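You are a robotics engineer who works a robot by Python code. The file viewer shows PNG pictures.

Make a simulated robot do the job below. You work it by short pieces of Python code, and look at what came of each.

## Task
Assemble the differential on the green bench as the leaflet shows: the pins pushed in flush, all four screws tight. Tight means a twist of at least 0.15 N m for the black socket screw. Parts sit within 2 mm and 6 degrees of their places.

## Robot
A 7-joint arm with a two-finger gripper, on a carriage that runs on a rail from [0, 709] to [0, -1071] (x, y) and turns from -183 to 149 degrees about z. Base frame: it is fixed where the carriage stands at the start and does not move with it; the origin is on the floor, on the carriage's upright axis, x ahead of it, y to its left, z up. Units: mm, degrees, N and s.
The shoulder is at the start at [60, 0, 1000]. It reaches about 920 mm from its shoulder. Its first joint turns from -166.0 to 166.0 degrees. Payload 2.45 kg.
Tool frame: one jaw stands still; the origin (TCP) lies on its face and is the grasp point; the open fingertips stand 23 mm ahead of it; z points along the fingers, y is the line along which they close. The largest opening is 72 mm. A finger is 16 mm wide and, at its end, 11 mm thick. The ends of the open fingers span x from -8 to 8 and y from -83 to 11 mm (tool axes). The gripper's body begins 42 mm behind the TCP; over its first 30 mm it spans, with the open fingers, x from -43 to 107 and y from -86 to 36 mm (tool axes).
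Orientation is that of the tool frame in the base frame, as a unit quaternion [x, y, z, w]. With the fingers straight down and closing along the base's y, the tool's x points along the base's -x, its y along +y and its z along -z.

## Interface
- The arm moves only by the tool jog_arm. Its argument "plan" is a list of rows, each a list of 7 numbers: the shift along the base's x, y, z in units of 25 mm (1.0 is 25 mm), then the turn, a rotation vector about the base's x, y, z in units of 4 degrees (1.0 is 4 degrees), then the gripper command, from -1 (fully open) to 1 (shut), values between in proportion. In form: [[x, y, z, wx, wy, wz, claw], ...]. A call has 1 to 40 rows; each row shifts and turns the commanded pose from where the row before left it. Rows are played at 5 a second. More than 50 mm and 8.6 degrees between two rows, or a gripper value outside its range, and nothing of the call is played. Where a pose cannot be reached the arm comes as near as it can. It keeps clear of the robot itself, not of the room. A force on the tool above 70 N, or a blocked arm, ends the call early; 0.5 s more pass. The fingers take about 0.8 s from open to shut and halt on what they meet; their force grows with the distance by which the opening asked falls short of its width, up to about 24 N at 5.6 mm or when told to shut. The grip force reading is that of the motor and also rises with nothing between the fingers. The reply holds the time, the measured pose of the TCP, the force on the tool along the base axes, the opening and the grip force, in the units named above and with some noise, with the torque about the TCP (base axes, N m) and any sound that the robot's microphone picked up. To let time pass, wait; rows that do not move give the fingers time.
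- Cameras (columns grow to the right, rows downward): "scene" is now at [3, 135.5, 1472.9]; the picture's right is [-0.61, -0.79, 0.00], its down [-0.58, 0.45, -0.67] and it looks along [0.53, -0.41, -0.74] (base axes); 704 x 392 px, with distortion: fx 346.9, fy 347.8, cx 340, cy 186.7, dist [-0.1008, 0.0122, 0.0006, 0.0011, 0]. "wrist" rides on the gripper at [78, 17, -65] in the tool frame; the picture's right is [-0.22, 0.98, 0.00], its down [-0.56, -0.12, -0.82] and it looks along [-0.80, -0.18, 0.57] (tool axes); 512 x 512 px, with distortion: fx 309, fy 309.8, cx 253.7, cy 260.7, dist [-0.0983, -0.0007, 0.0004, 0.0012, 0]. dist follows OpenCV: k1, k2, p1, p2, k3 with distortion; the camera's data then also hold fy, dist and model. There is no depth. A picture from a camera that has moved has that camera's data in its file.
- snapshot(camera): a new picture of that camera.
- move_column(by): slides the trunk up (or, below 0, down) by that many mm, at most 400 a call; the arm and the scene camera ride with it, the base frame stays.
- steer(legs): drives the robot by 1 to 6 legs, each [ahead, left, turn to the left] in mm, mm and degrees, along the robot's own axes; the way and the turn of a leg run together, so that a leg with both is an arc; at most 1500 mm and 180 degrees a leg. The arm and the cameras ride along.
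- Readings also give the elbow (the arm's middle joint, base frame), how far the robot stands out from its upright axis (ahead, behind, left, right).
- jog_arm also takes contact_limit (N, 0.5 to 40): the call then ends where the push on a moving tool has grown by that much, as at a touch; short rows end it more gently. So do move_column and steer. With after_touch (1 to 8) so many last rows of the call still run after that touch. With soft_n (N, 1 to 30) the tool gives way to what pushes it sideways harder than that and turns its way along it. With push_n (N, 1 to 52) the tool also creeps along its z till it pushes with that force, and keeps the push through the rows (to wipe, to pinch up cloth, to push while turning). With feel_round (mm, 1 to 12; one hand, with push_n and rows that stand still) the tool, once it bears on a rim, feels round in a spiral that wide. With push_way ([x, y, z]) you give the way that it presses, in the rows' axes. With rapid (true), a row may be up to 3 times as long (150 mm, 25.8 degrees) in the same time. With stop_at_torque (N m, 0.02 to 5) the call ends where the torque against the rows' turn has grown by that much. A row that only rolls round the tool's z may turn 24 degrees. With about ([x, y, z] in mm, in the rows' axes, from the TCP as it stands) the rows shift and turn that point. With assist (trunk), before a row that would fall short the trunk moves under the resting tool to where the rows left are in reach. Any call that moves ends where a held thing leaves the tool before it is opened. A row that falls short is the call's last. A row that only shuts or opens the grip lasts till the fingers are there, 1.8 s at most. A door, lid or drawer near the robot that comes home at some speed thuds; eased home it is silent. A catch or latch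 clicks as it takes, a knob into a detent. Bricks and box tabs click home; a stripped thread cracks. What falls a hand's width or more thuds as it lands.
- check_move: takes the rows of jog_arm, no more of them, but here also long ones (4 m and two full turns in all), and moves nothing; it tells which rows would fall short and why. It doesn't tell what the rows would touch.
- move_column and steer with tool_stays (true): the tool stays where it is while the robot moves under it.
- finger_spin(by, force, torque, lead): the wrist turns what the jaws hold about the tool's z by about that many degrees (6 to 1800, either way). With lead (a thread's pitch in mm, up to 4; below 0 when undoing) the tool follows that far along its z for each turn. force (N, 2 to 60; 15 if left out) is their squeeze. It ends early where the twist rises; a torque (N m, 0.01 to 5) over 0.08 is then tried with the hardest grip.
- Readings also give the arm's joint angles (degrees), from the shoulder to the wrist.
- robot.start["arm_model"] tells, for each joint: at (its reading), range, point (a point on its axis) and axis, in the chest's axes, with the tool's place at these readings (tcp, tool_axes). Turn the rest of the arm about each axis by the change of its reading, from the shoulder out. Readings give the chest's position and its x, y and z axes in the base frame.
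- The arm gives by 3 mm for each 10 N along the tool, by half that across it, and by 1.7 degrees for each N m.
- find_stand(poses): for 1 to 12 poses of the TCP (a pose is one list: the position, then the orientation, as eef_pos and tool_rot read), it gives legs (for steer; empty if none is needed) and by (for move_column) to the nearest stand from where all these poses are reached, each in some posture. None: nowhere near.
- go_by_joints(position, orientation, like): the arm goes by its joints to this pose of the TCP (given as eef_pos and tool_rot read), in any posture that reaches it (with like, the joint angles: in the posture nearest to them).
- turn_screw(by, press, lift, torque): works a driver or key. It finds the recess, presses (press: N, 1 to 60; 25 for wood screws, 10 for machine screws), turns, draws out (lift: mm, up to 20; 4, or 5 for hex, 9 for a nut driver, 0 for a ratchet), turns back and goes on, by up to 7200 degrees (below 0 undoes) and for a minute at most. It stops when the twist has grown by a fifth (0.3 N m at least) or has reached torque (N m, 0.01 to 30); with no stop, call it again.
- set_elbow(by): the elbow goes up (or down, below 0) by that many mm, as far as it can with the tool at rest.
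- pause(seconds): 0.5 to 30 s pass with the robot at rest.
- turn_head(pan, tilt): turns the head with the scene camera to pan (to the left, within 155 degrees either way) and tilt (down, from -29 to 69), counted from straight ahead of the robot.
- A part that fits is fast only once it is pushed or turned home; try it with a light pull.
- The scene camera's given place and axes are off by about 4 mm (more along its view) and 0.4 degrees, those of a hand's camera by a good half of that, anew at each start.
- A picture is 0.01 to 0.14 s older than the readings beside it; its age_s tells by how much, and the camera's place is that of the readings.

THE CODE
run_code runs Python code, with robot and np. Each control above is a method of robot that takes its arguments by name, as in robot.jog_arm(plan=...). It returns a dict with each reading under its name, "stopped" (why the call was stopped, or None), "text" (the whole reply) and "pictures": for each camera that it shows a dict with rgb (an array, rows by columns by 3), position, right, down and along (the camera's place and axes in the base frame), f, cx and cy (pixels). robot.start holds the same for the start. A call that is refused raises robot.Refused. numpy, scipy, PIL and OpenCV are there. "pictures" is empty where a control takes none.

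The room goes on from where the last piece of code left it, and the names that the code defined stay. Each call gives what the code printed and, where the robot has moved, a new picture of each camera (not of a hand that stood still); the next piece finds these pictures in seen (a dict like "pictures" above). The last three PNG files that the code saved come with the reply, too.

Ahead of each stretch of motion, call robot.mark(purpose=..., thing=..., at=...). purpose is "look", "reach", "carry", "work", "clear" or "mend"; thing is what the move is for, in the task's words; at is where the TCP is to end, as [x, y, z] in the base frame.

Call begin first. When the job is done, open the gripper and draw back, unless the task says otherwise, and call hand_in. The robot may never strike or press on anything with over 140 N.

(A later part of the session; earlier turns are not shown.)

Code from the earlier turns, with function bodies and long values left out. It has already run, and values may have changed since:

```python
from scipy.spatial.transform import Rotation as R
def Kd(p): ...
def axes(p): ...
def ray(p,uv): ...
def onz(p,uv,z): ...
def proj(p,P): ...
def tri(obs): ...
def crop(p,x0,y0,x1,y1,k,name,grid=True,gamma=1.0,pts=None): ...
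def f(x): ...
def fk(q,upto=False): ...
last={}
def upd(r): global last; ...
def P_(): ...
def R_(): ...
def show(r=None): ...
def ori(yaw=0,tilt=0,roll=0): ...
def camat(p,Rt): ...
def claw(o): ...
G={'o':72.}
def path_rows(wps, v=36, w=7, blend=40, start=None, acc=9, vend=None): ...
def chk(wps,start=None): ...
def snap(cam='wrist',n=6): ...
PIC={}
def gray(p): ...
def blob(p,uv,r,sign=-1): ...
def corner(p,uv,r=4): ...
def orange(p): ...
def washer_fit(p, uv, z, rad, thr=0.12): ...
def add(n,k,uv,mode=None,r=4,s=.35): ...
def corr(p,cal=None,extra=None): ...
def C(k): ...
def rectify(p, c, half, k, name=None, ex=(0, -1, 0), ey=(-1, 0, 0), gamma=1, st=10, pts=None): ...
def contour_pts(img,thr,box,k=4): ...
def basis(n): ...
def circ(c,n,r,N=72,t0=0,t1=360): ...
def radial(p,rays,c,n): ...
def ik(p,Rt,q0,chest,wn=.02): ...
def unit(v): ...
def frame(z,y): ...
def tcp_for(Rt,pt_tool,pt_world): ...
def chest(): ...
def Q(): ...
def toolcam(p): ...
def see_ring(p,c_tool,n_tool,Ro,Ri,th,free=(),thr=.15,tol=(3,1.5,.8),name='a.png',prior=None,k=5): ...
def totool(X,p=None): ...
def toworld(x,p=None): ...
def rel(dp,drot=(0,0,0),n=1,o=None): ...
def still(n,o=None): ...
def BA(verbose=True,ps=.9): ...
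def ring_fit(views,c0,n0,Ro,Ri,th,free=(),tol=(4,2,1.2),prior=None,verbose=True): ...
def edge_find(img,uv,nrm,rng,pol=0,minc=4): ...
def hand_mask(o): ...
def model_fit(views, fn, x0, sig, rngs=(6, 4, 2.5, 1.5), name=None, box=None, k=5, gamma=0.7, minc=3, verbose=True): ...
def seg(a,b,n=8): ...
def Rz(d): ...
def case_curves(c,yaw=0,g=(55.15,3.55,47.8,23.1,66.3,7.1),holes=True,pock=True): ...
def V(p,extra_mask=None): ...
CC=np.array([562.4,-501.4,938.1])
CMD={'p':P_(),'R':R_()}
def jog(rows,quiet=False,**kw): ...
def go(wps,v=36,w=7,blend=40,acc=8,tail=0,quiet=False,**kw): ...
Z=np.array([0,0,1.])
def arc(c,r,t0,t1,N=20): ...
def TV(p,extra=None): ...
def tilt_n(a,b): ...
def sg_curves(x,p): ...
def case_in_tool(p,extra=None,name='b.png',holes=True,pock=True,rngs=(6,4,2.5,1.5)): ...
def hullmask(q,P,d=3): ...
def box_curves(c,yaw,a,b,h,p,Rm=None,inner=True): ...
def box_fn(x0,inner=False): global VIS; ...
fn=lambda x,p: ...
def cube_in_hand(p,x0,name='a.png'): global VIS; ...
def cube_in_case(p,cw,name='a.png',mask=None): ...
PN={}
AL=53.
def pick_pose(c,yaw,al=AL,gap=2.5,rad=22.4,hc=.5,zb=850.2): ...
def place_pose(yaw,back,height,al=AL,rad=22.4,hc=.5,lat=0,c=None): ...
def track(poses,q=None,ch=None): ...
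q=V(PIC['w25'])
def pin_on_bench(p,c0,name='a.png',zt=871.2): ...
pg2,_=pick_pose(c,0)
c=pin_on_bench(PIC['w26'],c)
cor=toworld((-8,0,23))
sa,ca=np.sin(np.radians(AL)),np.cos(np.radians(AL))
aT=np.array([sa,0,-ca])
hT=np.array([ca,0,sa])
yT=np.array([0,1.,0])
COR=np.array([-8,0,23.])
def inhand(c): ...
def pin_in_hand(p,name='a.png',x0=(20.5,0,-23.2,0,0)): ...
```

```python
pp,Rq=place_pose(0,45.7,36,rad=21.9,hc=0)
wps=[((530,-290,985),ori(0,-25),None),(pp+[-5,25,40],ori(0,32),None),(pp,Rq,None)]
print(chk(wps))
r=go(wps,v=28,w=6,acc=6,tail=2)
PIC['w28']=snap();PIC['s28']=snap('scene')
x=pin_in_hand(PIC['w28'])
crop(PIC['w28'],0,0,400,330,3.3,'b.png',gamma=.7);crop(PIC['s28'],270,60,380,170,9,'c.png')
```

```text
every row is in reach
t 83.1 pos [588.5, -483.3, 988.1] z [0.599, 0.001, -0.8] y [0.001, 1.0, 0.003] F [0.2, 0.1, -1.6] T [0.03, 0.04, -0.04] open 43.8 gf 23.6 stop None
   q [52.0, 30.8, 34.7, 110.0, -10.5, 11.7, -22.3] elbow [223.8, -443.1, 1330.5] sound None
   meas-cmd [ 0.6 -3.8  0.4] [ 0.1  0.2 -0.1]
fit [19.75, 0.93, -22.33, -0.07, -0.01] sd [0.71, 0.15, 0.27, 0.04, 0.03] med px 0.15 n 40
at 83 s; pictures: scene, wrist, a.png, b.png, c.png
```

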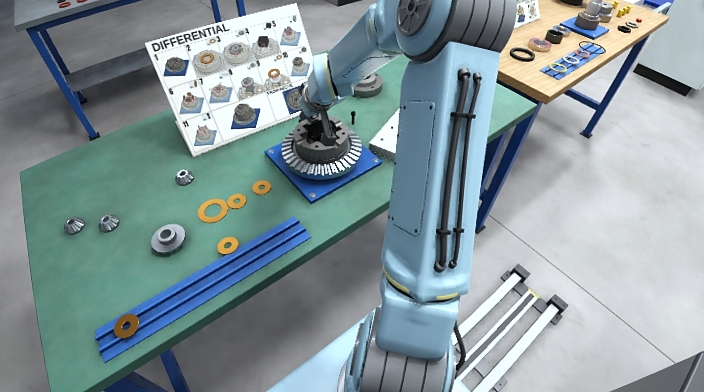

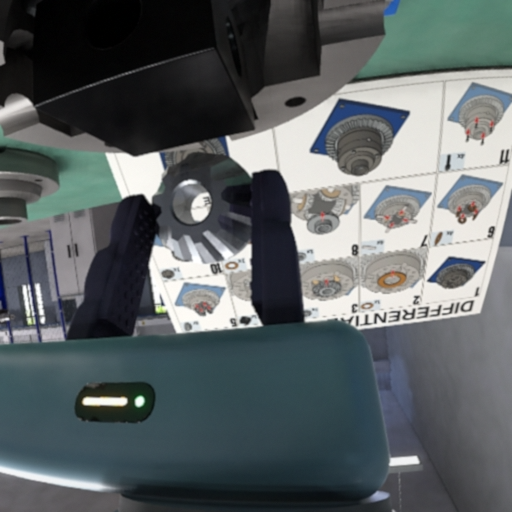

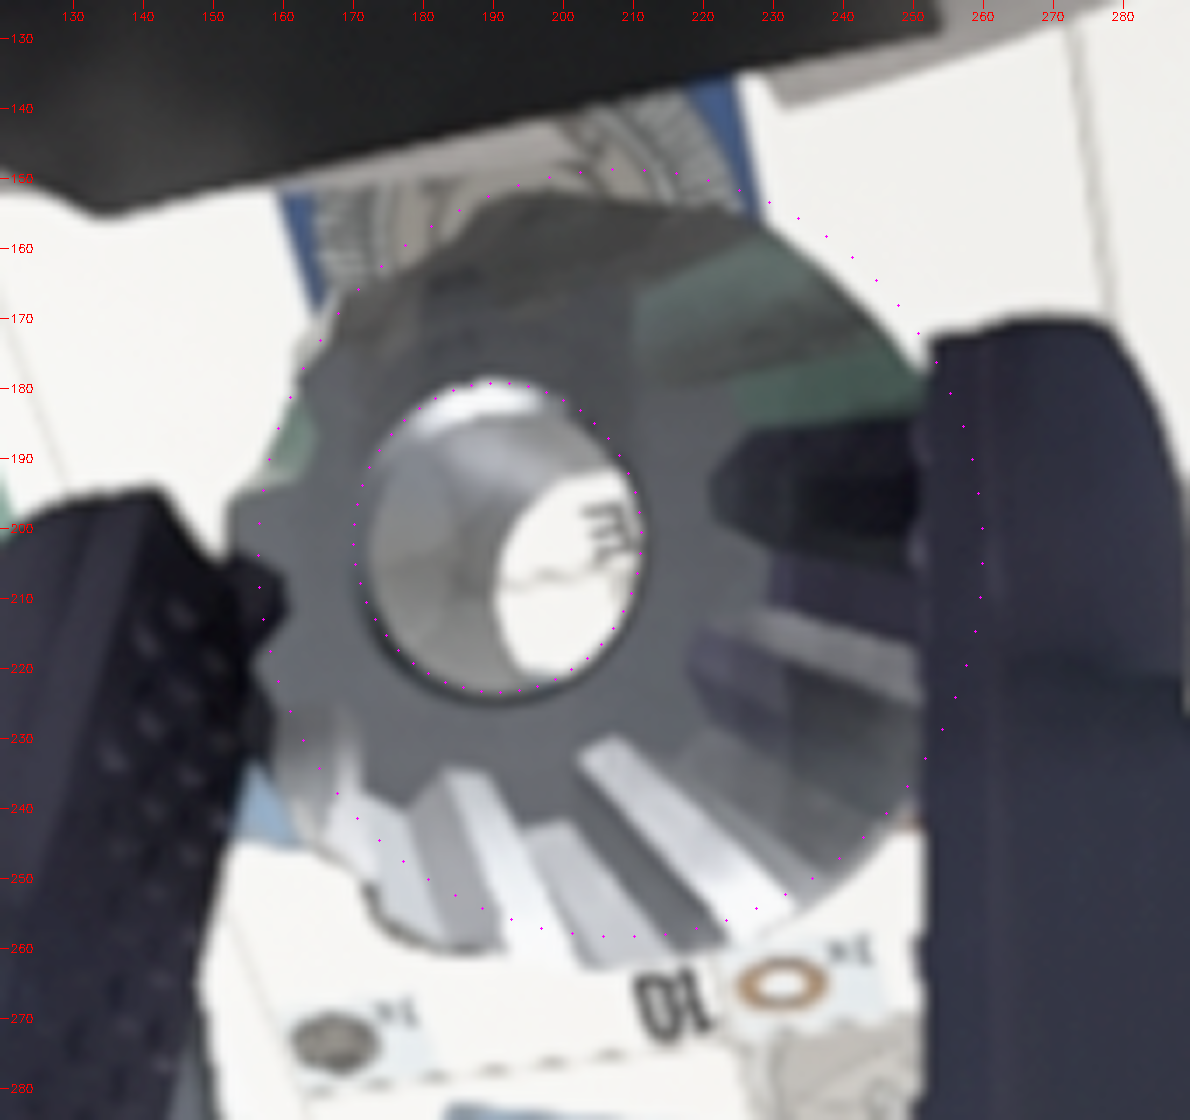

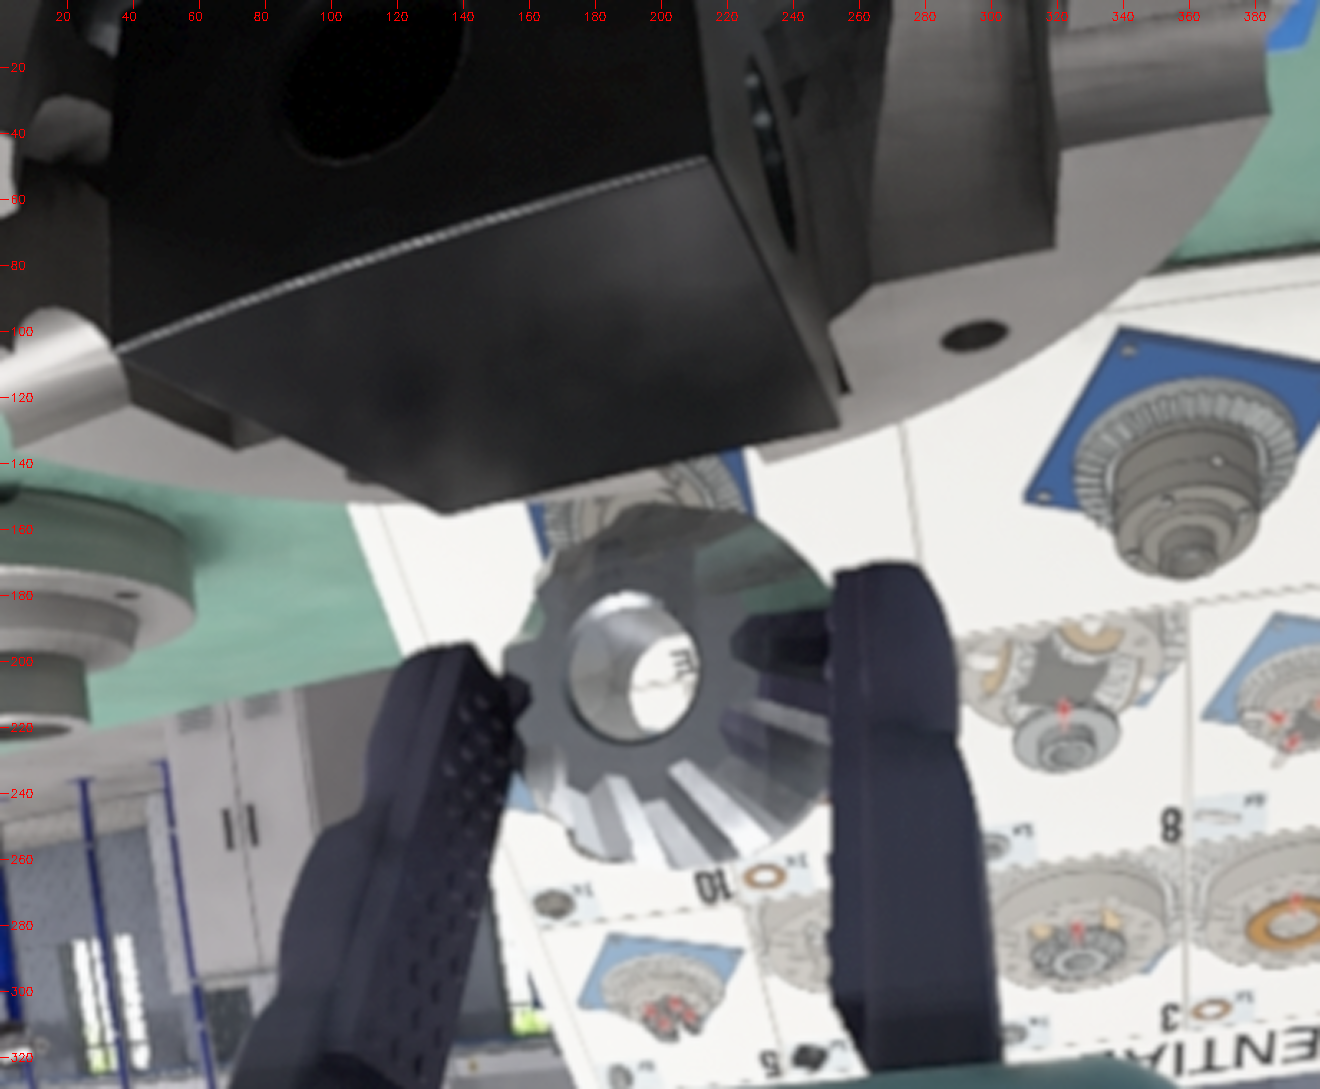

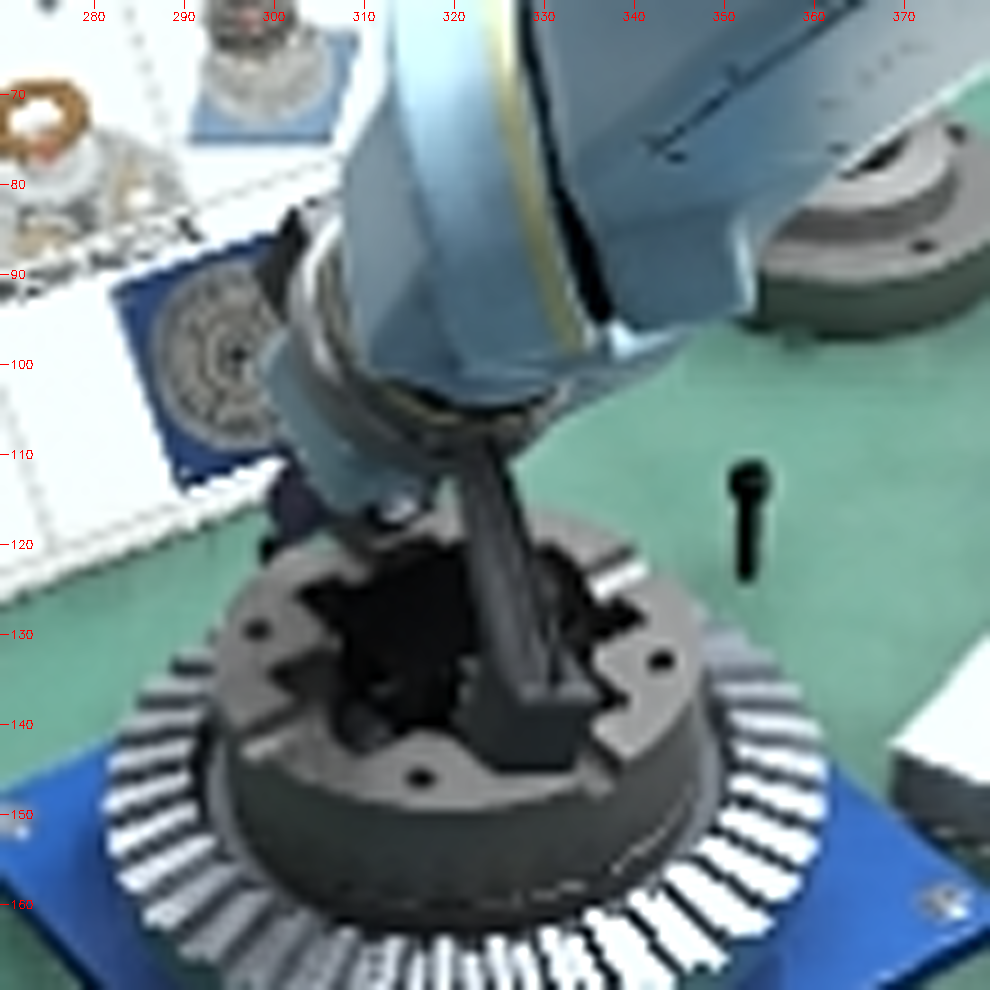

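```python
import re
def jog(rows,quiet=False,**kw):
    for i in range(0,len(rows),40):
        ch=rows[i:i+40];r=upd(robot.jog_arm(plan=ch,**kw))
        ab=CMD['R'].inv().apply(kw['about']) if 'about' in kw else np.zeros(3)
        tr=[(CMD['p'].copy(),CMD['R'])]
        for w in ch:
            p,Rr=tr[-1];pt=p+Rr.apply(ab)+np.array(w[:3])*25;Rr=R.from_rotvec(np.radians(np.array(w[3:6])*4))*Rr;tr.append((pt-Rr.apply(ab),Rr))
        if any(k in kw for k in('push_n','soft_n','feel_round')) or (r['stopped'] and "row's line" not in r['stopped']): CMD.update(p=P_(),R=R_())
        elif r['stopped']:
            n=min(int(re.search(r'row (\d+)',r['stopped']).group(1)),len(ch));best=None
            for j in range(n):
                for t in np.linspace(0,1,21):
                    p=tr[j][0]+(tr[j+1][0]-tr[j][0])*t;d=np.linalg.norm(p-P_())
                    if best is None or d<=best[0]+1e-9: best=(d,p,R.from_rotvec((tr[j+1][1]*tr[j][1].inv()).as_rotvec()*t)*tr[j][1])
            CMD.update(p=best[1],R=best[2])
        else: CMD.update(p=tr[-1][0],R=tr[-1][1])
        if r['stopped']:break
    G['o']=36*(1-rows[-1][6])
    if not quiet: show(r);print('   meas-cmd',P_()-CMD['p'],np.degrees((R_()*CMD['R'].inv()).as_rotvec()))
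    return r
CUBE=np.array([0.1,1.8,0.])  # dx,dy,yaw
def cube_pts(c): return [c+Rz(CUBE[2]).apply([a,b,h])+[CUBE[0],CUBE[1],0] for a in(-22.6,22.6) for b in(-22.6,22.6) for h in(-14.5,14.5)]
def locate(p,extra=None,name='b.png',c0=None,rngs=(10,6,4,2.5,1.5),freecube=False,cubemask=None,box=None):
    c0=CC if c0 is None else c0
    q1=V(p,extra);q1['mask']=q1['mask']|hullmask(q1,cube_pts(c0),5);q1['kind']=1
    q2=V(p,cubemask if cubemask is not None else extra);q2['kind']=2
    fb=box_fn([*(c0+[CUBE[0],CUBE[1],0]),CUBE[2],45.05,45.05,29],True)
    def fn(x,pp):
        if pp['kind']==1:
            cs=case_curves(x[:3],0,(55.15,3.75,47.75,23.13,66.2,7.1))
            if 'keep' not in pp: pp['keep']=[i for i,(c,_) in enumerate(cs) if (((c-pp['position'])@pp['along'])/np.linalg.norm(c-pp['position'],axis=1)).min()>.62]
            return [cs[i] for i in pp['keep']]
        return fb([x[0]+x[3],x[1]+x[4],x[2],x[5],45.05,45.05,29],pp)
    s=1.5 if freecube else .15
    x=model_fit([q1,q2],fn,[*c0,*CUBE],[2,2,2,s,s,s],rngs=rngs,gamma=.55)
    if name:
        u=np.vstack([proj(q1,c) for c,_ in fn(x,q1)+fn(x,q2)]);crop(q1,*(box or (0,0,420,260)),3.1,name,gamma=.6,pts=u)
    return x
x=locate(PIC['w28'],c0=CC+[0,-1,0]);cw=x[:3]
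pb=toworld(COR+np.array([0,-21.9,0]));print('case',cw,'pinion back centre rel case',pb-cw,'cam-based',toworld(COR+20.8*aT-22*yT)-cw)
```

```text
fit [562.07, -501.97, 939.6, -0.14, 1.62, 0.12] sd [0.15, 0.05, 0.06, 0.11, 0.07, 0.11] med px 0.3 n 142
case [ 562.1 -502.   939.6] pinion back centre rel case [46.6 -3.2 34.8] cam-based [25.8 -3.3 34.9]
at 83 s; pictures: b.png
```

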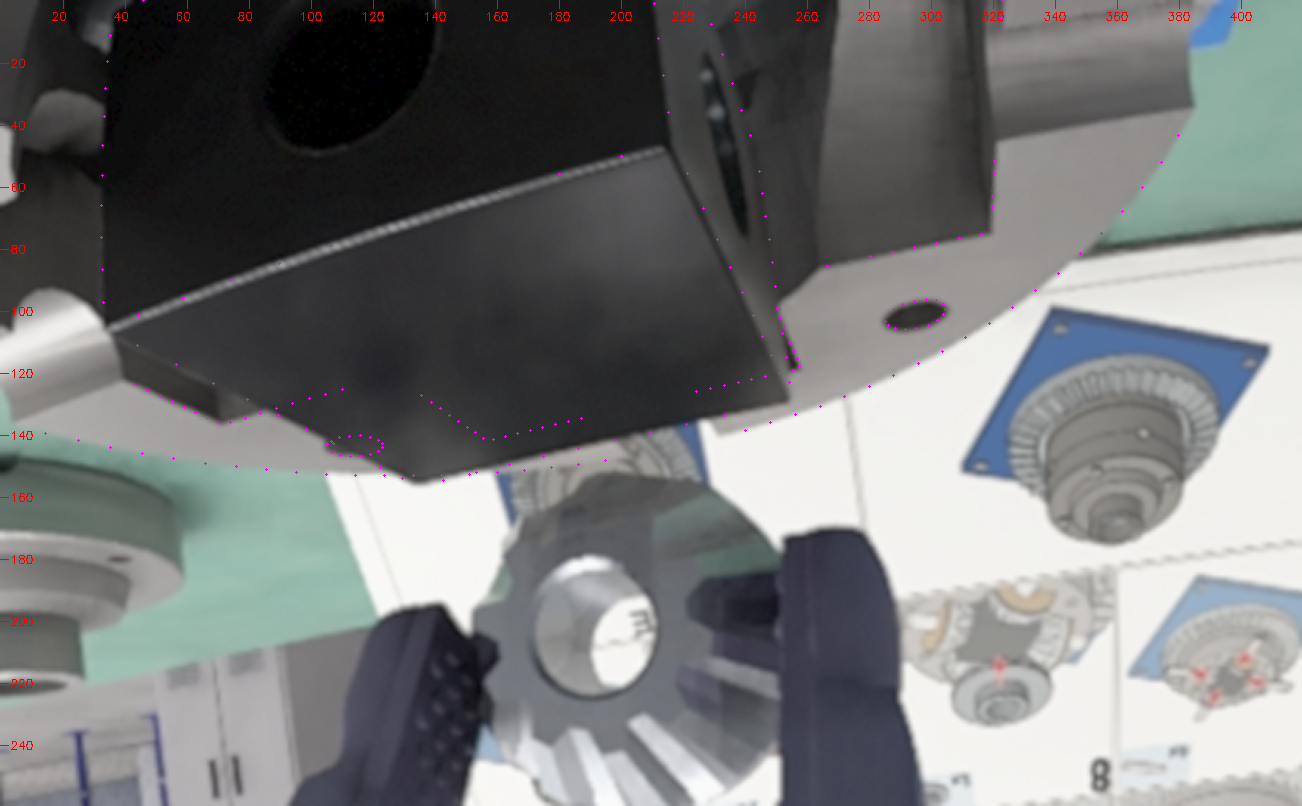

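```python
r=jog(rel((-1.2,2.9,-3),n=2)+rel((0,0,-20),n=8)+still(1),contact_limit=2)
PIC['w29']=snap()
pm=hullmask(toolcam(PIC['w29']),np.vstack([circ(COR-22*yT+4*aT,aT,23),circ(COR-22*yT+21*aT,aT,15)]))
x=locate(PIC['w29'],extra=pm,cubemask=np.zeros((512,512),bool),c0=cw,box=(0,20,440,300));cw=x[:3]
print('case',cw,'pinion back centre rel case',toworld(COR+np.array([0,-21.9,0]))-cw)
```

```text
t 85.5 pos [586.1, -477.3, 962.8] z [0.603, 0.003, -0.798] y [-0.003, 1.0, 0.001] F [0.5, -0.6, -1.6] T [0.05, 0.06, 0.01] open 43.8 gf 23.1 stop None
   q [49.9, 32.4, 32.4, 112.2, -9.8, 6.5, -20.7] elbow [233.8, -451.8, 1324.0] sound None
   meas-cmd [-0.6 -0.7 -1.9] [ 0.1 -0.1  0.1]
fit [562.07, -501.06, 940.46, 0.14, 1.85, 0.06] sd [0.08, 0.04, 0.05, 0.11, 0.07, 0.1] med px 0.3 n 136
case [ 562.1 -501.1  940.5] pinion back centre rel case [44.3  1.9  8.8]
at 86 s; pictures: scene, wrist, b.png
```

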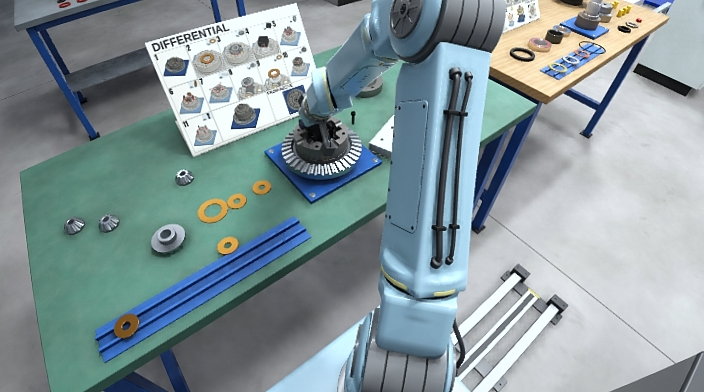

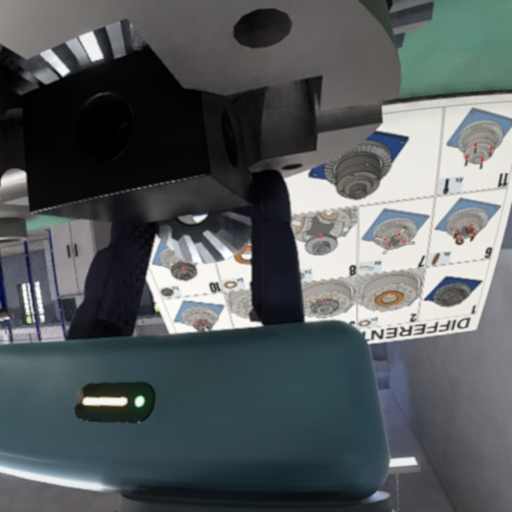

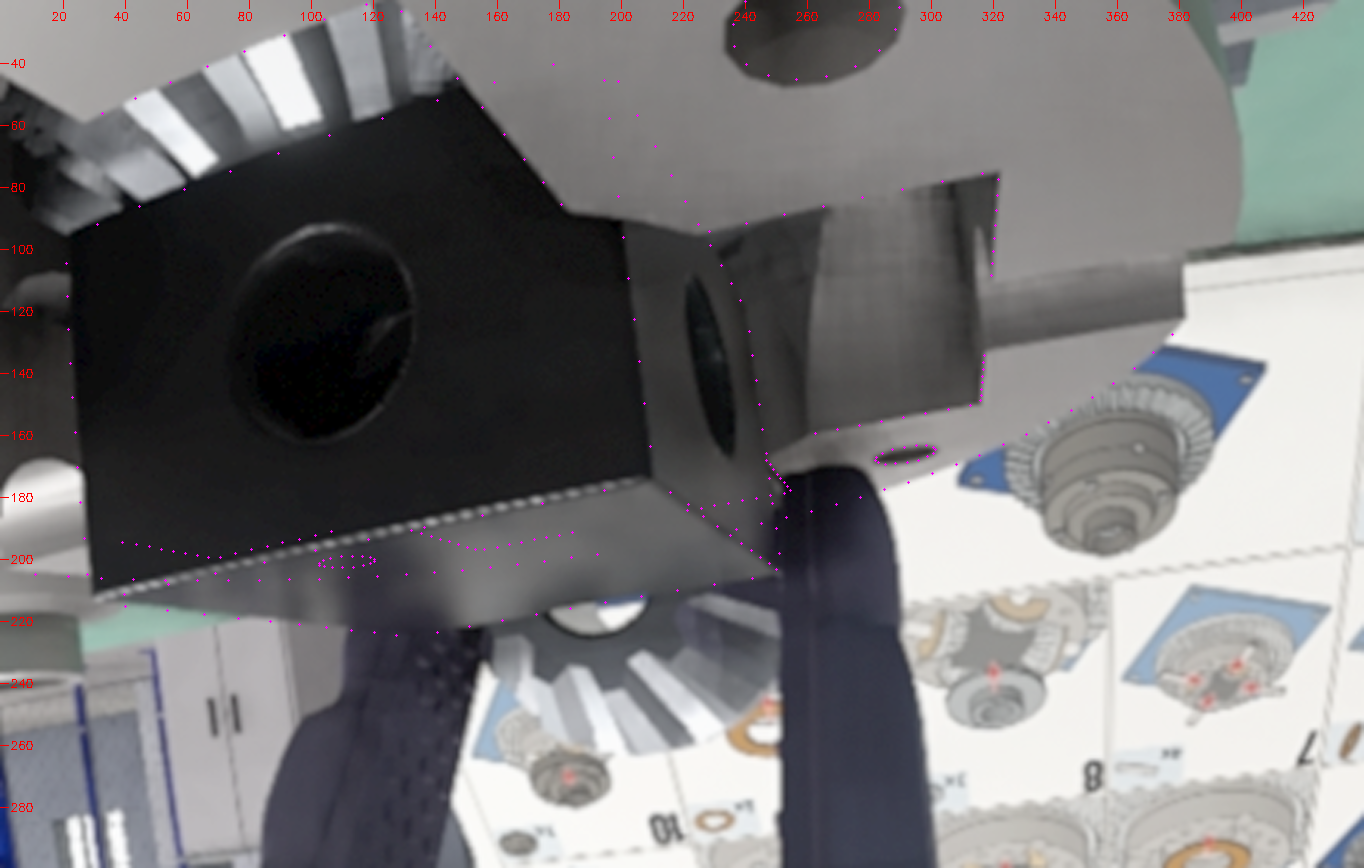

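```python
robot.mark(purpose='clear',thing='pinion',at=[590,-465,1020])
r=jog(still(3,51))
p0=CMD['p']
r=go([(p0+[0,1.5,22],None,None),(p0+[15,12,62],ori(10,5),53)],v=22,acc=7,tail=1,blend=12)
PIC['w30']=snap();PIC['s30']=snap('scene')
crop(PIC['w30'],0,0,340,260,4,'a.png',gamma=.7)
```

```text
t 86.5 pos [586.0, -477.3, 963.0] z [0.603, 0.003, -0.798] y [-0.003, 1.0, 0.001] F [0.2, -0.3, -0.6] T [-0.04, 0.03, -0.02] open 50.9 gf 0.1 stop None
   q [49.9, 32.4, 32.4, 112.2, -9.9, 6.6, -20.6] elbow [233.8, -451.8, 1324.0] sound None
   meas-cmd [-0.7 -0.7 -1.7] [ 0.1 -0.1  0.1]
t 88.8 pos [600.3, -466.6, 1025.5] z [0.085, 0.013, -0.996] y [-0.173, 0.985, -0.002] F [0.7, 0.6, -0.5] T [-0.02, 0.02, -0.03] open 52.9 gf 0.1 stop None
   q [35.2, 34.6, 24.0, 84.2, -32.5, 70.0, -38.7] elbow [279.9, -412.0, 1313.7] sound None
   meas-cmd [-1.4 -2.  -1.2] [-0.1  0.  -0. ]
at 89 s; pictures: scene, wrist, a.png
```

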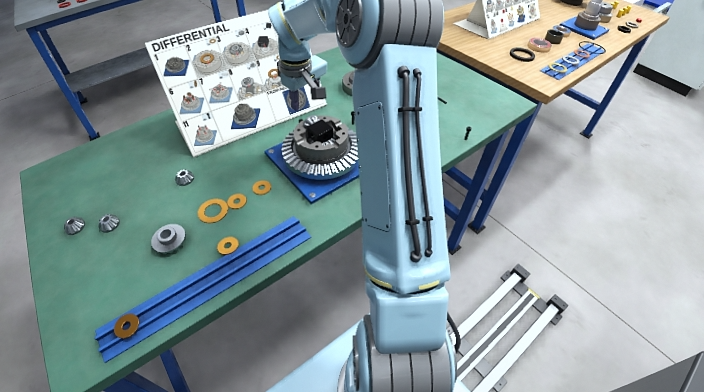

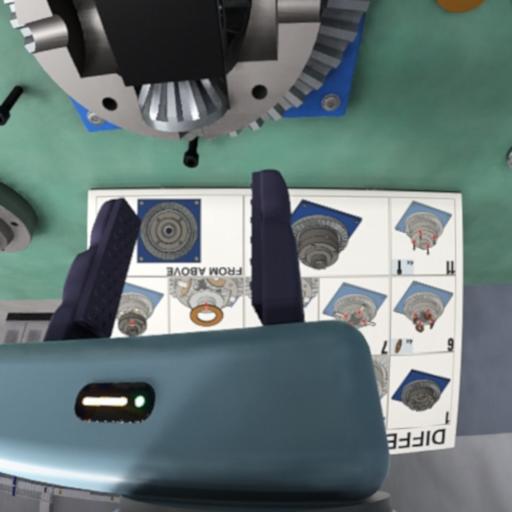

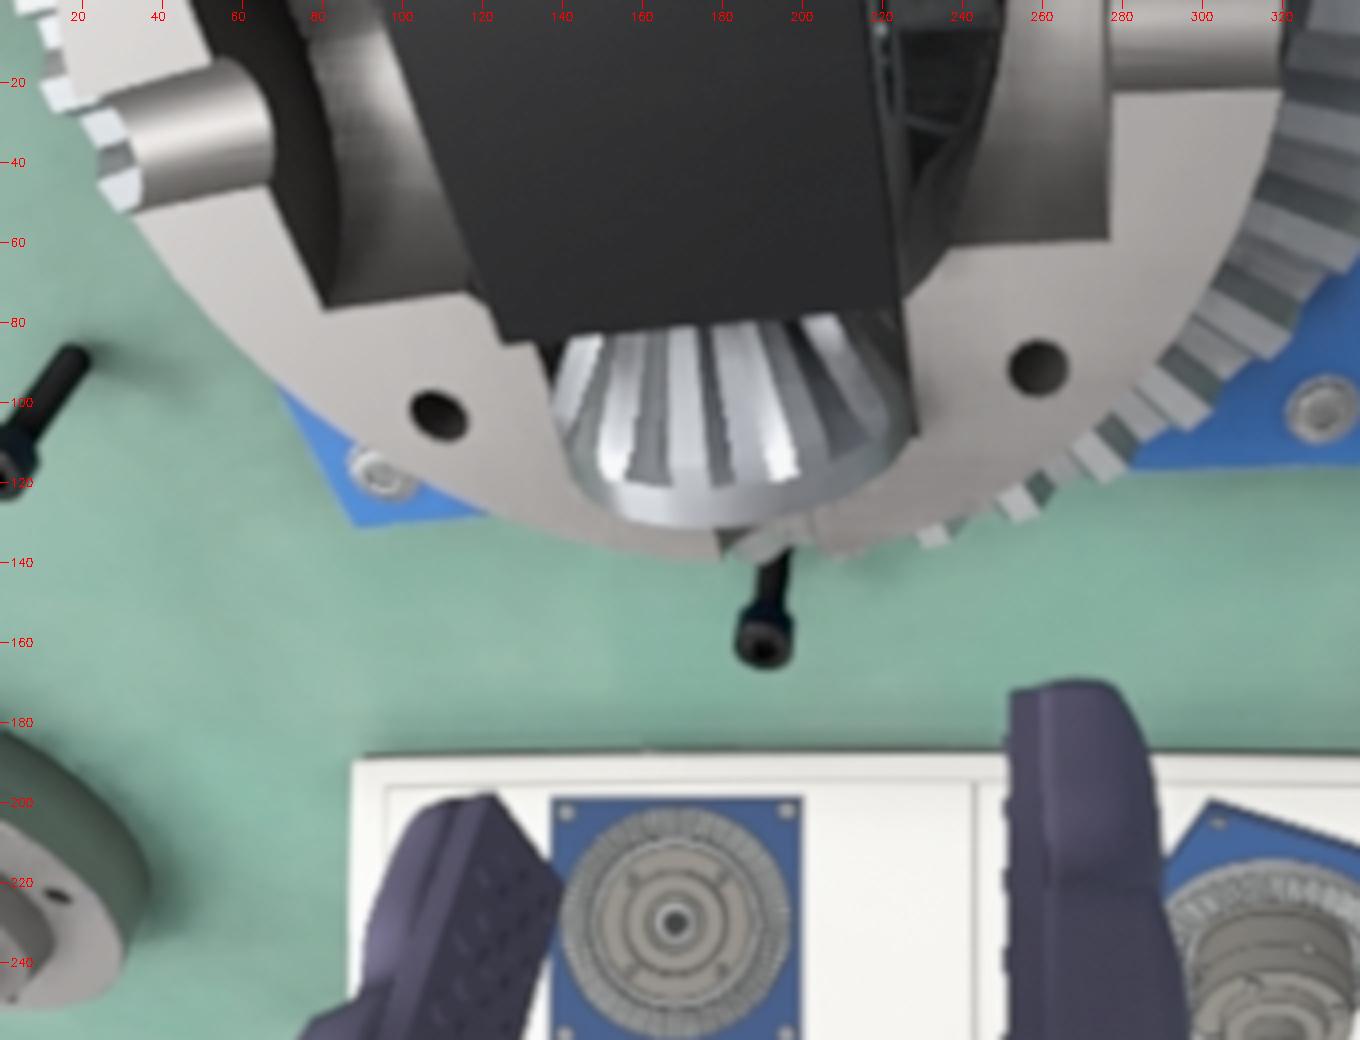

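```python
def pinion_geom(k,back,lat,dz,tz,ty,c):
    Rk=Rz(90*k);n=Rk.apply(unit([-1,ty,-tz]));return c+Rk.apply([back,lat,dz]),n   # back centre, axis toward the small end
def uarc(c,n,r,t0,t1,N=20):
    s=unit(np.cross(n,Z));u=np.cross(s,n);t=np.radians(np.linspace(t0,t1,N));return c+r*(np.cos(t)[:,None]*u+np.sin(t)[:,None]*s)
def pinion_hull(k,c,back=45.5):
    b,n=pinion_geom(k,back,0,0,0,0,c);return np.vstack([uarc(b-n*1.5,n,23,-90,90),uarc(b+5*n,n,23,-90,90),uarc(b+22*n,n,16,-90,90)])
def pmask(p,ks,c):
    q=C(p);m=np.zeros((512,512),bool)
    for k in ks:
        H=pinion_hull(k,c)
        if ((H-q['position'])@q['along']/np.linalg.norm(H-q['position'],axis=1)).min()>.45: m|=hullmask(q,H)
    return m
p=PIC['w30'];m=pmask(p,[0],CC)
x=locate(p,extra=m,cubemask=np.zeros((512,512),bool),freecube=True,name=None);cw=x[:3]
def fnp(x,pp):
    b,n=pinion_geom(0,*x[:4],0,cw);return [(uarc(b,n,x[4],-60,60,30),0)]
xp=model_fit([V(p)],fnp,[45,0,0,0,22.3],[2,1,.7,.03,.3],name='a.png',box=(110,50,260,160),k=8,rngs=(4,3,2,1.5))
```

```text
fit [562.48, -502.17, 938.05, 0.07, 1.62, -0.01] sd [0.13, 0.07, 0.17, 0.15, 0.11, 0.37] med px 0.21 n 133
fit [44.23, 0.72, -0.0, 0.04, 22.48] sd [0.75, 0.31, 0.66, 0.02, 0.28] med px 0.23 n 30
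at 89 s; pictures: a.png
```

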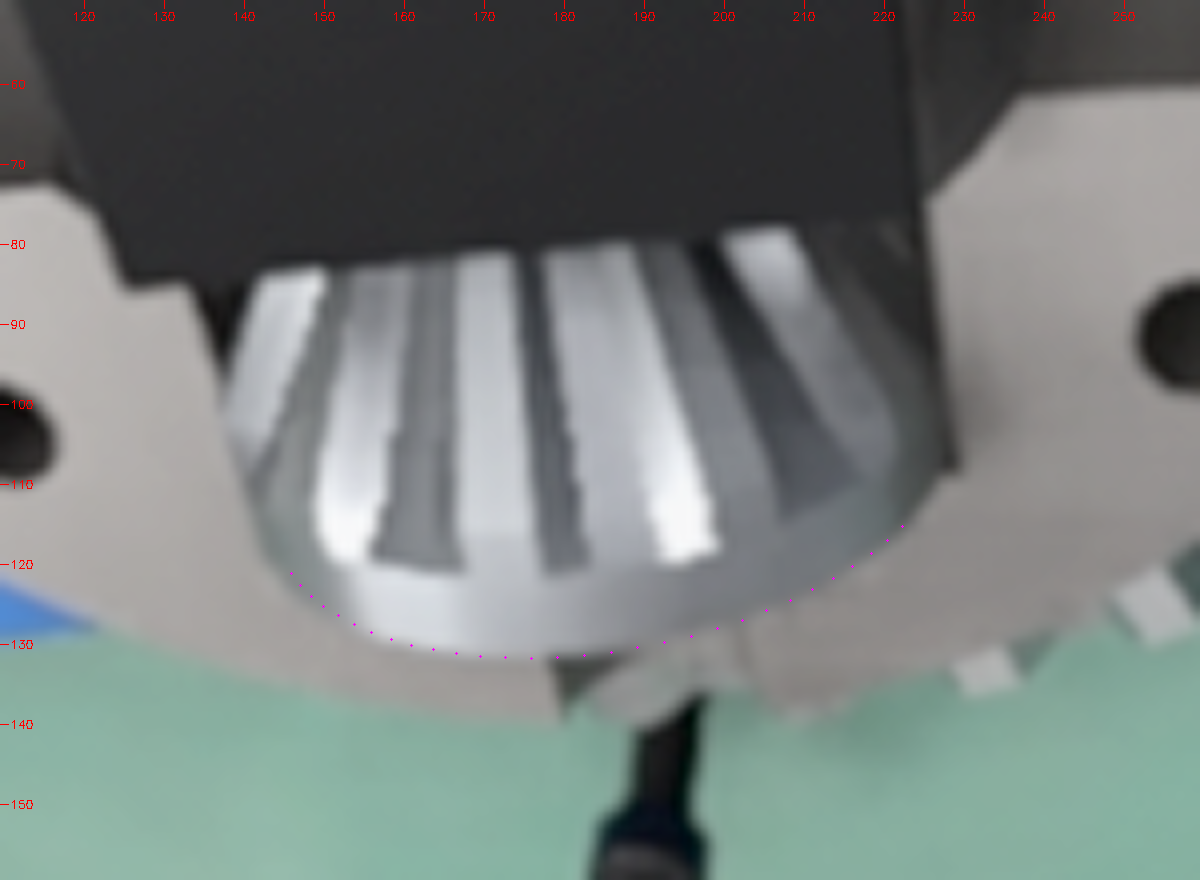

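```python
def approach_pinion(c,yaw,via,name):
    pg,Rg=pick_pose(c,yaw,gap=3.2)
    wps=via+[(pg+[0,0,70],Rg,54),(pg+[0,0,20],Rg,54)]
    t=chk(wps);print(t)
    if not t.startswith('every'): return None
    robot.mark(purpose='reach',thing='pinion',at=pg.tolist())
    go(wps,v=32,tail=1)
    PIC[name]=snap()
    return pin_on_bench(PIC[name],c)
c=approach_pinion(PN['P3'],90,[((655,-290,1005),ori(50,-25),54)],'w31')
pg2,_=pick_pose(c,90,gap=3.2);print(pg2-P_(),pg2-CMD['p'])
```

```text
every row is in reach
t 93.0 pos [688.1, -172.1, 888.4] z [0.001, -0.798, -0.603] y [-1.0, 0.001, -0.004] F [0.6, 0.3, 0.6] T [-0.03, -0.02, -0.04] open 53.7 gf 0.0 stop None
   q [-18.4, 64.5, 7.4, 58.4, -87.9, 107.1, -83.2] elbow [425.1, -152.8, 1138.7] sound None
   meas-cmd [-0.1 -0.6 -2. ] [ 0.1 -0.2 -0.1]
fit [711.91, -181.7, 7.4] sd [0.09, 0.1, 0.06] med px 0.45 n 48
[ -1.8   3.5 -18. ] [ -1.9   2.8 -20. ]
at 93 s; pictures: scene, wrist, a.png
```

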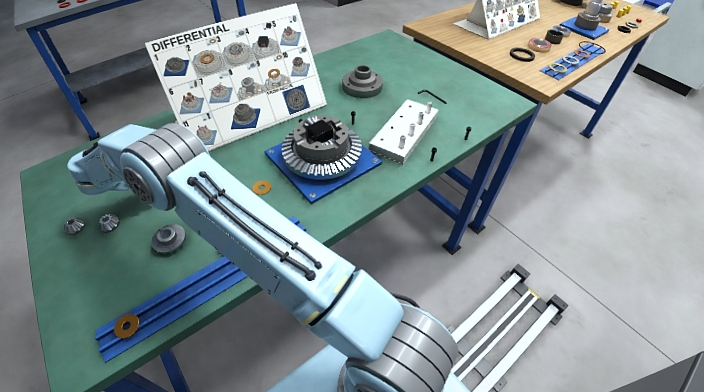

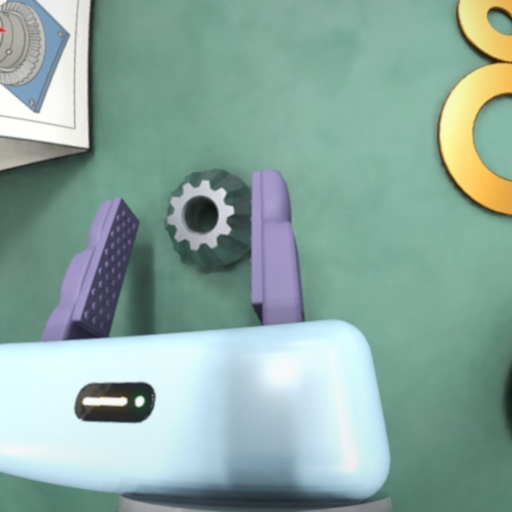

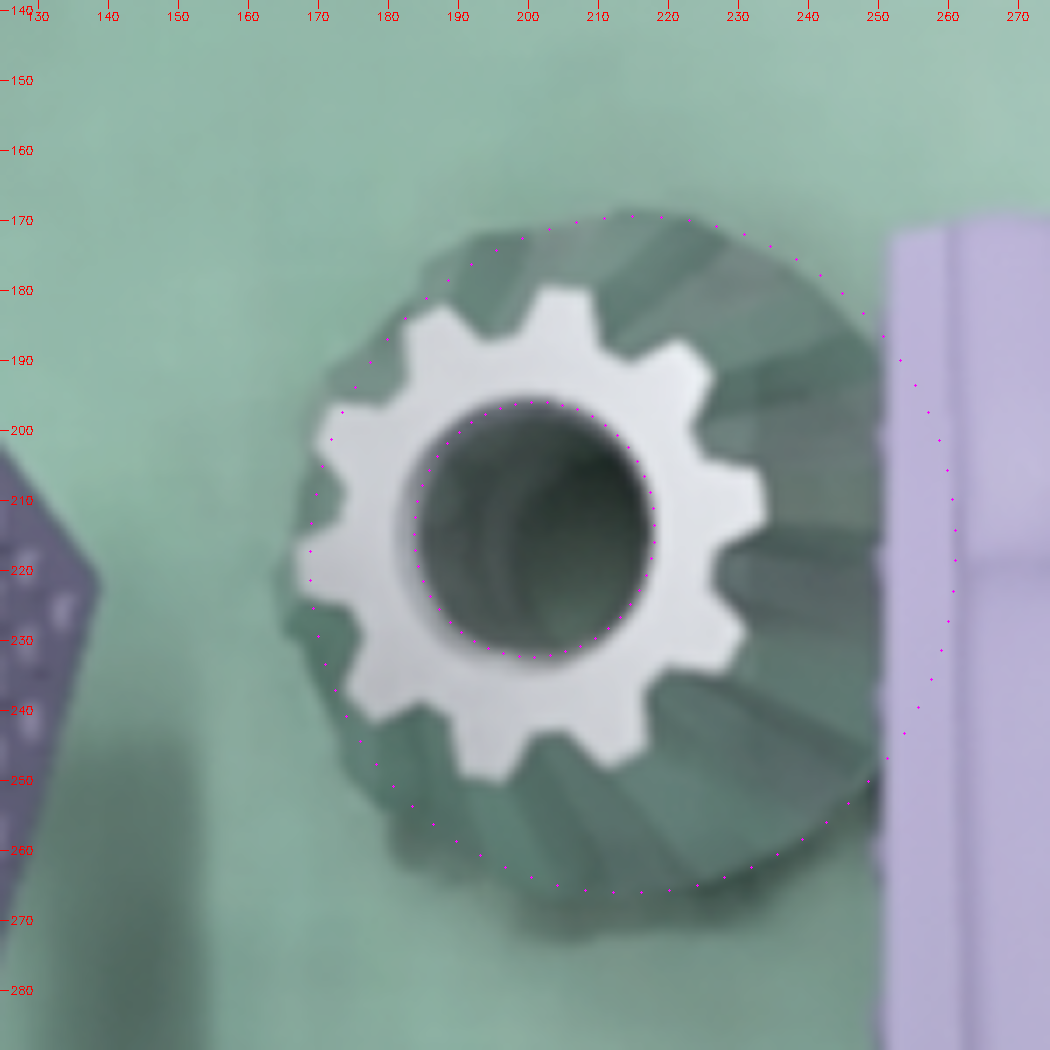

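```python
def grip_pinion(dxy,name):
    r=jog(rel((dxy[0],dxy[1],-13),n=3)+rel((0,0,-11),n=8),contact_limit=2.5)
    p=snap();c=pin_on_bench(p,toworld(COR+20.5*aT-25.5*yT),name=None);ih=inhand(totool(c));print('in hand a,h,y',ih,'corner z',toworld(COR)[2])
    return ih
ih=grip_pinion((-1.5,2.9),'w32')
if abs(ih[1])<2 and last['stopped']:
    r=jog(still(1,48)+still(1,44)+still(3,37))
    robot.mark(purpose='carry',thing='pinion',at=place_pose(90,45,12)[0].tolist())
    r=go([(CMD['p']+[0,0,25],None,None)],v=12,acc=5,tail=1)
    PIC['w33']=snap();xh=pin_in_hand(PIC['w33'])
```

```text
t 95.4 pos [686.2, -169.9, 871.0] z [0.0, -0.798, -0.603] y [-1.0, 0.004, -0.005] F [0.4, 0.0, 0.3] T [-0.02, 0.0, 0.0] open 53.7 gf 0.1 stop stopped in row 9: the force on the tool changed by as much as was asked; the commanded pose now lies on the row's line, as far along as the tool got
   q [-17.8, 65.9, 9.2, 58.7, -89.2, 106.8, -81.2] elbow [425.3, -153.0, 1128.2] sound None
   meas-cmd [-0.5 -1.3  0. ] [ 0.1 -0.3 -0.2]
fit [713.32, -182.33, 7.46] sd [0.1, 0.09, 0.06] med px 0.48 n 48
in hand a,h,y [ 20.3  -1.2 -27.2] corner z 850.7486612831278
t 96.6 pos [687.8, -168.8, 870.9] z [0.0, -0.798, -0.603] y [-1.0, 0.004, -0.005] F [0.4, -0.5, 0.1] T [-0.02, 0.02, 0.08] open 45.1 gf 23.0 stop None
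   q [-17.9, 66.1, 9.1, 58.3, -89.2, 107.0, -81.4] elbow [428.0, -152.7, 1129.9] sound None
   meas-cmd [ 1.1 -0.2 -0.1] [ 0.1 -0.3 -0.2]
t 97.7 pos [686.0, -170.6, 895.3] z [0.001, -0.796, -0.606] y [-1.0, 0.003, -0.004] F [-0.8, -0.1, -1.3] T [0.05, 0.03, 0.05] open 45.1 gf 23.0 stop None
   q [-18.2, 63.6, 8.3, 59.0, -88.8, 108.1, -83.5] elbow [422.2, -152.9, 1144.6] sound None
   meas-cmd [-0.7 -2.  -0.7] [ 0.3 -0.3 -0.1]
fit [23.08, -0.07, -21.69, 0.0, 0.01] sd [0.63, 0.13, 0.23, 0.03, 0.02] med px 0.09 n 48
at 98 s; pictures: scene, wrist, a.png
```

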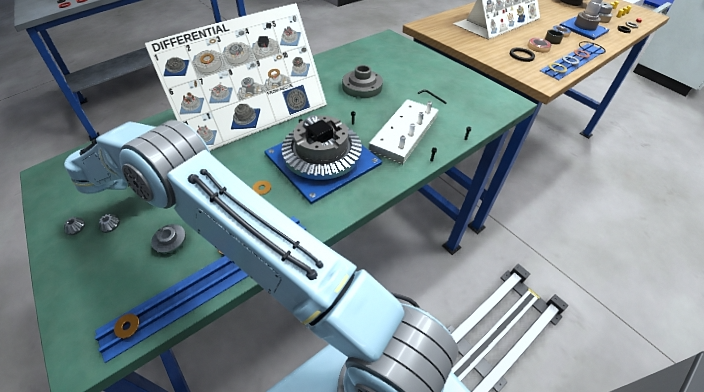

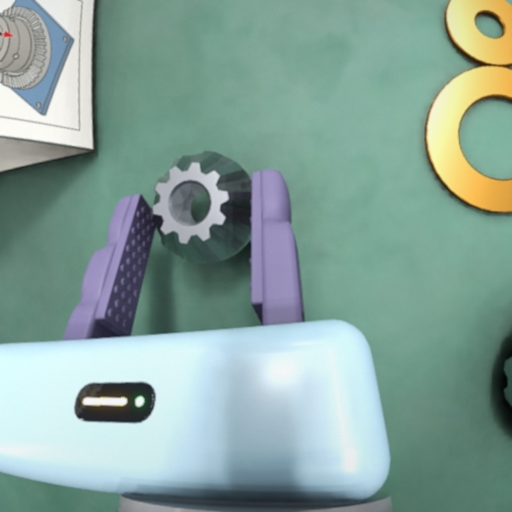

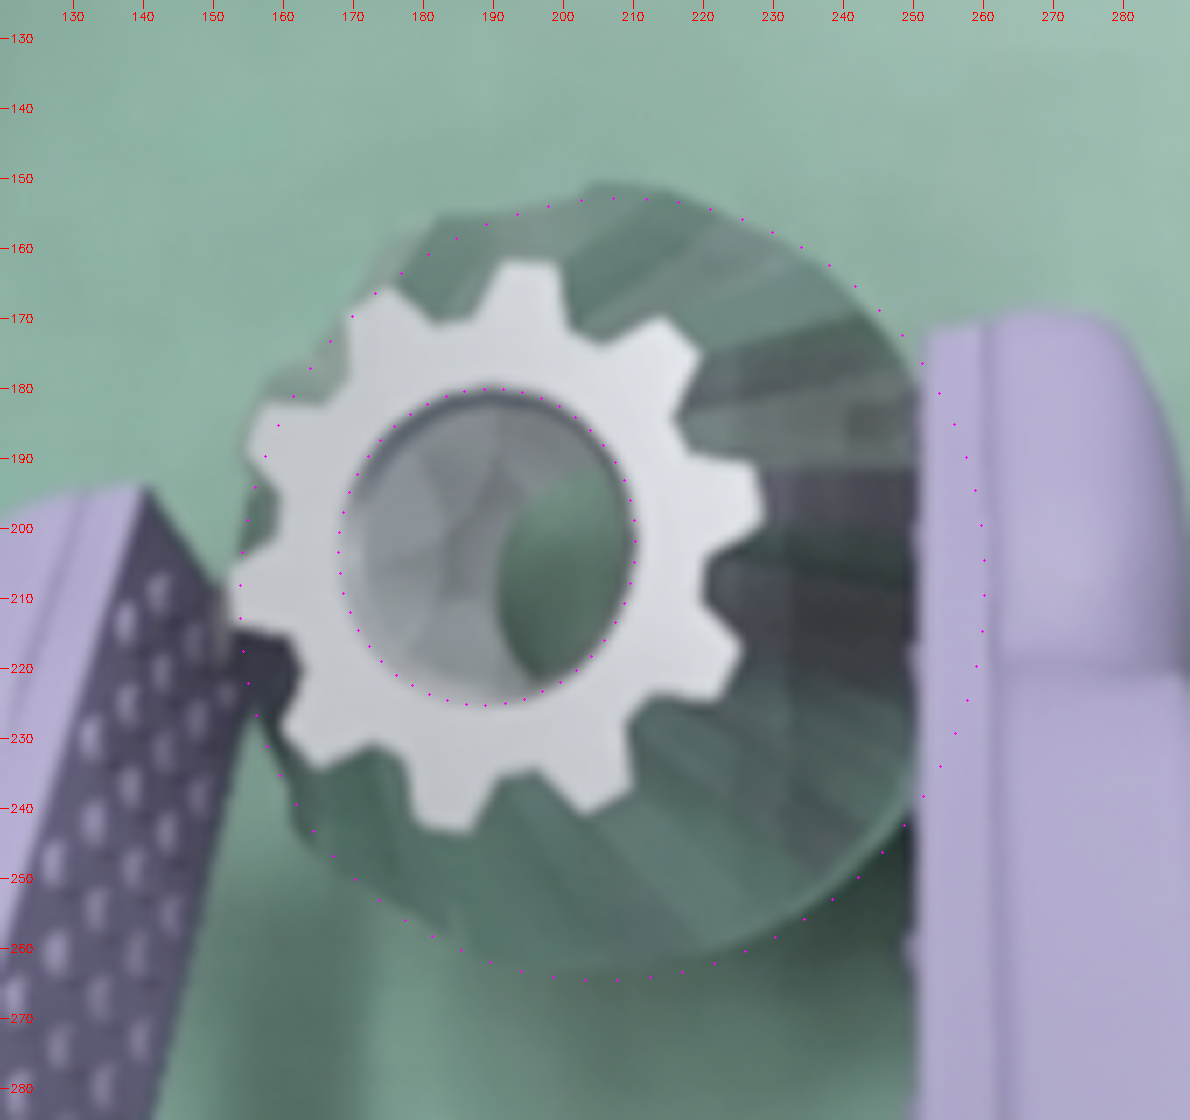

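```python
def carry_pinion(yaw,via,name,back=49,ks=()):
    pp,Rq=place_pose(yaw,back,36,rad=22.2,hc=0)
    d=Rz(yaw).apply([1,0,0])
    wps=via+[(pp+d*10+[0,0,45],ori(yaw,32),None),(pp,Rq,None)]
    t=chk(wps);print(t)
    if not t.startswith('every'): return None
    go(wps,v=28,w=6,acc=6,tail=2)
    p=PIC[name]=snap();pin_in_hand(p)
    m=pmask(p,ks,CC)
    x=locate(p,extra=m,freecube=True);cw=x[:3]
    print('case',cw,'back centre rel case (out,lat,up)',Rz(-yaw).apply(toworld(COR+np.array([0,-22.2,0]))-cw))
    return x
x=carry_pinion(90,[((650,-250,985),ori(90,-25),None)],'w34',ks=[0])
```

```text
every row is in reach
t 102.2 pos [537.3, -472.7, 984.5] z [-0.003, 0.599, -0.801] y [-1.0, -0.001, 0.003] F [0.0, 0.3, -1.6] T [0.0, 0.01, 0.0] open 45.1 gf 23.2 stop None
   q [62.4, 48.9, 51.5, 87.6, -25.7, 83.5, -131.6] elbow [234.6, -545.6, 1247.7] sound None
   meas-cmd [-2.9 -0.1 -3.2] [-0.2  0.2  0.1]
fit [21.45, 0.58, -22.59, 0.0, -0.01] sd [0.83, 0.18, 0.33, 0.03, 0.02] med px 0.18 n 40
fit [561.55, -503.06, 936.92, 0.75, 1.49, -1.04] sd [0.1, 0.67, 0.36, 0.17, 0.31, 0.41] med px 0.53 n 47
case [ 561.5 -503.1  936.9] back centre rel case (out,lat,up) [50.6  2.1 33.9]
at 102 s; pictures: scene, wrist, a.png, b.png
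```

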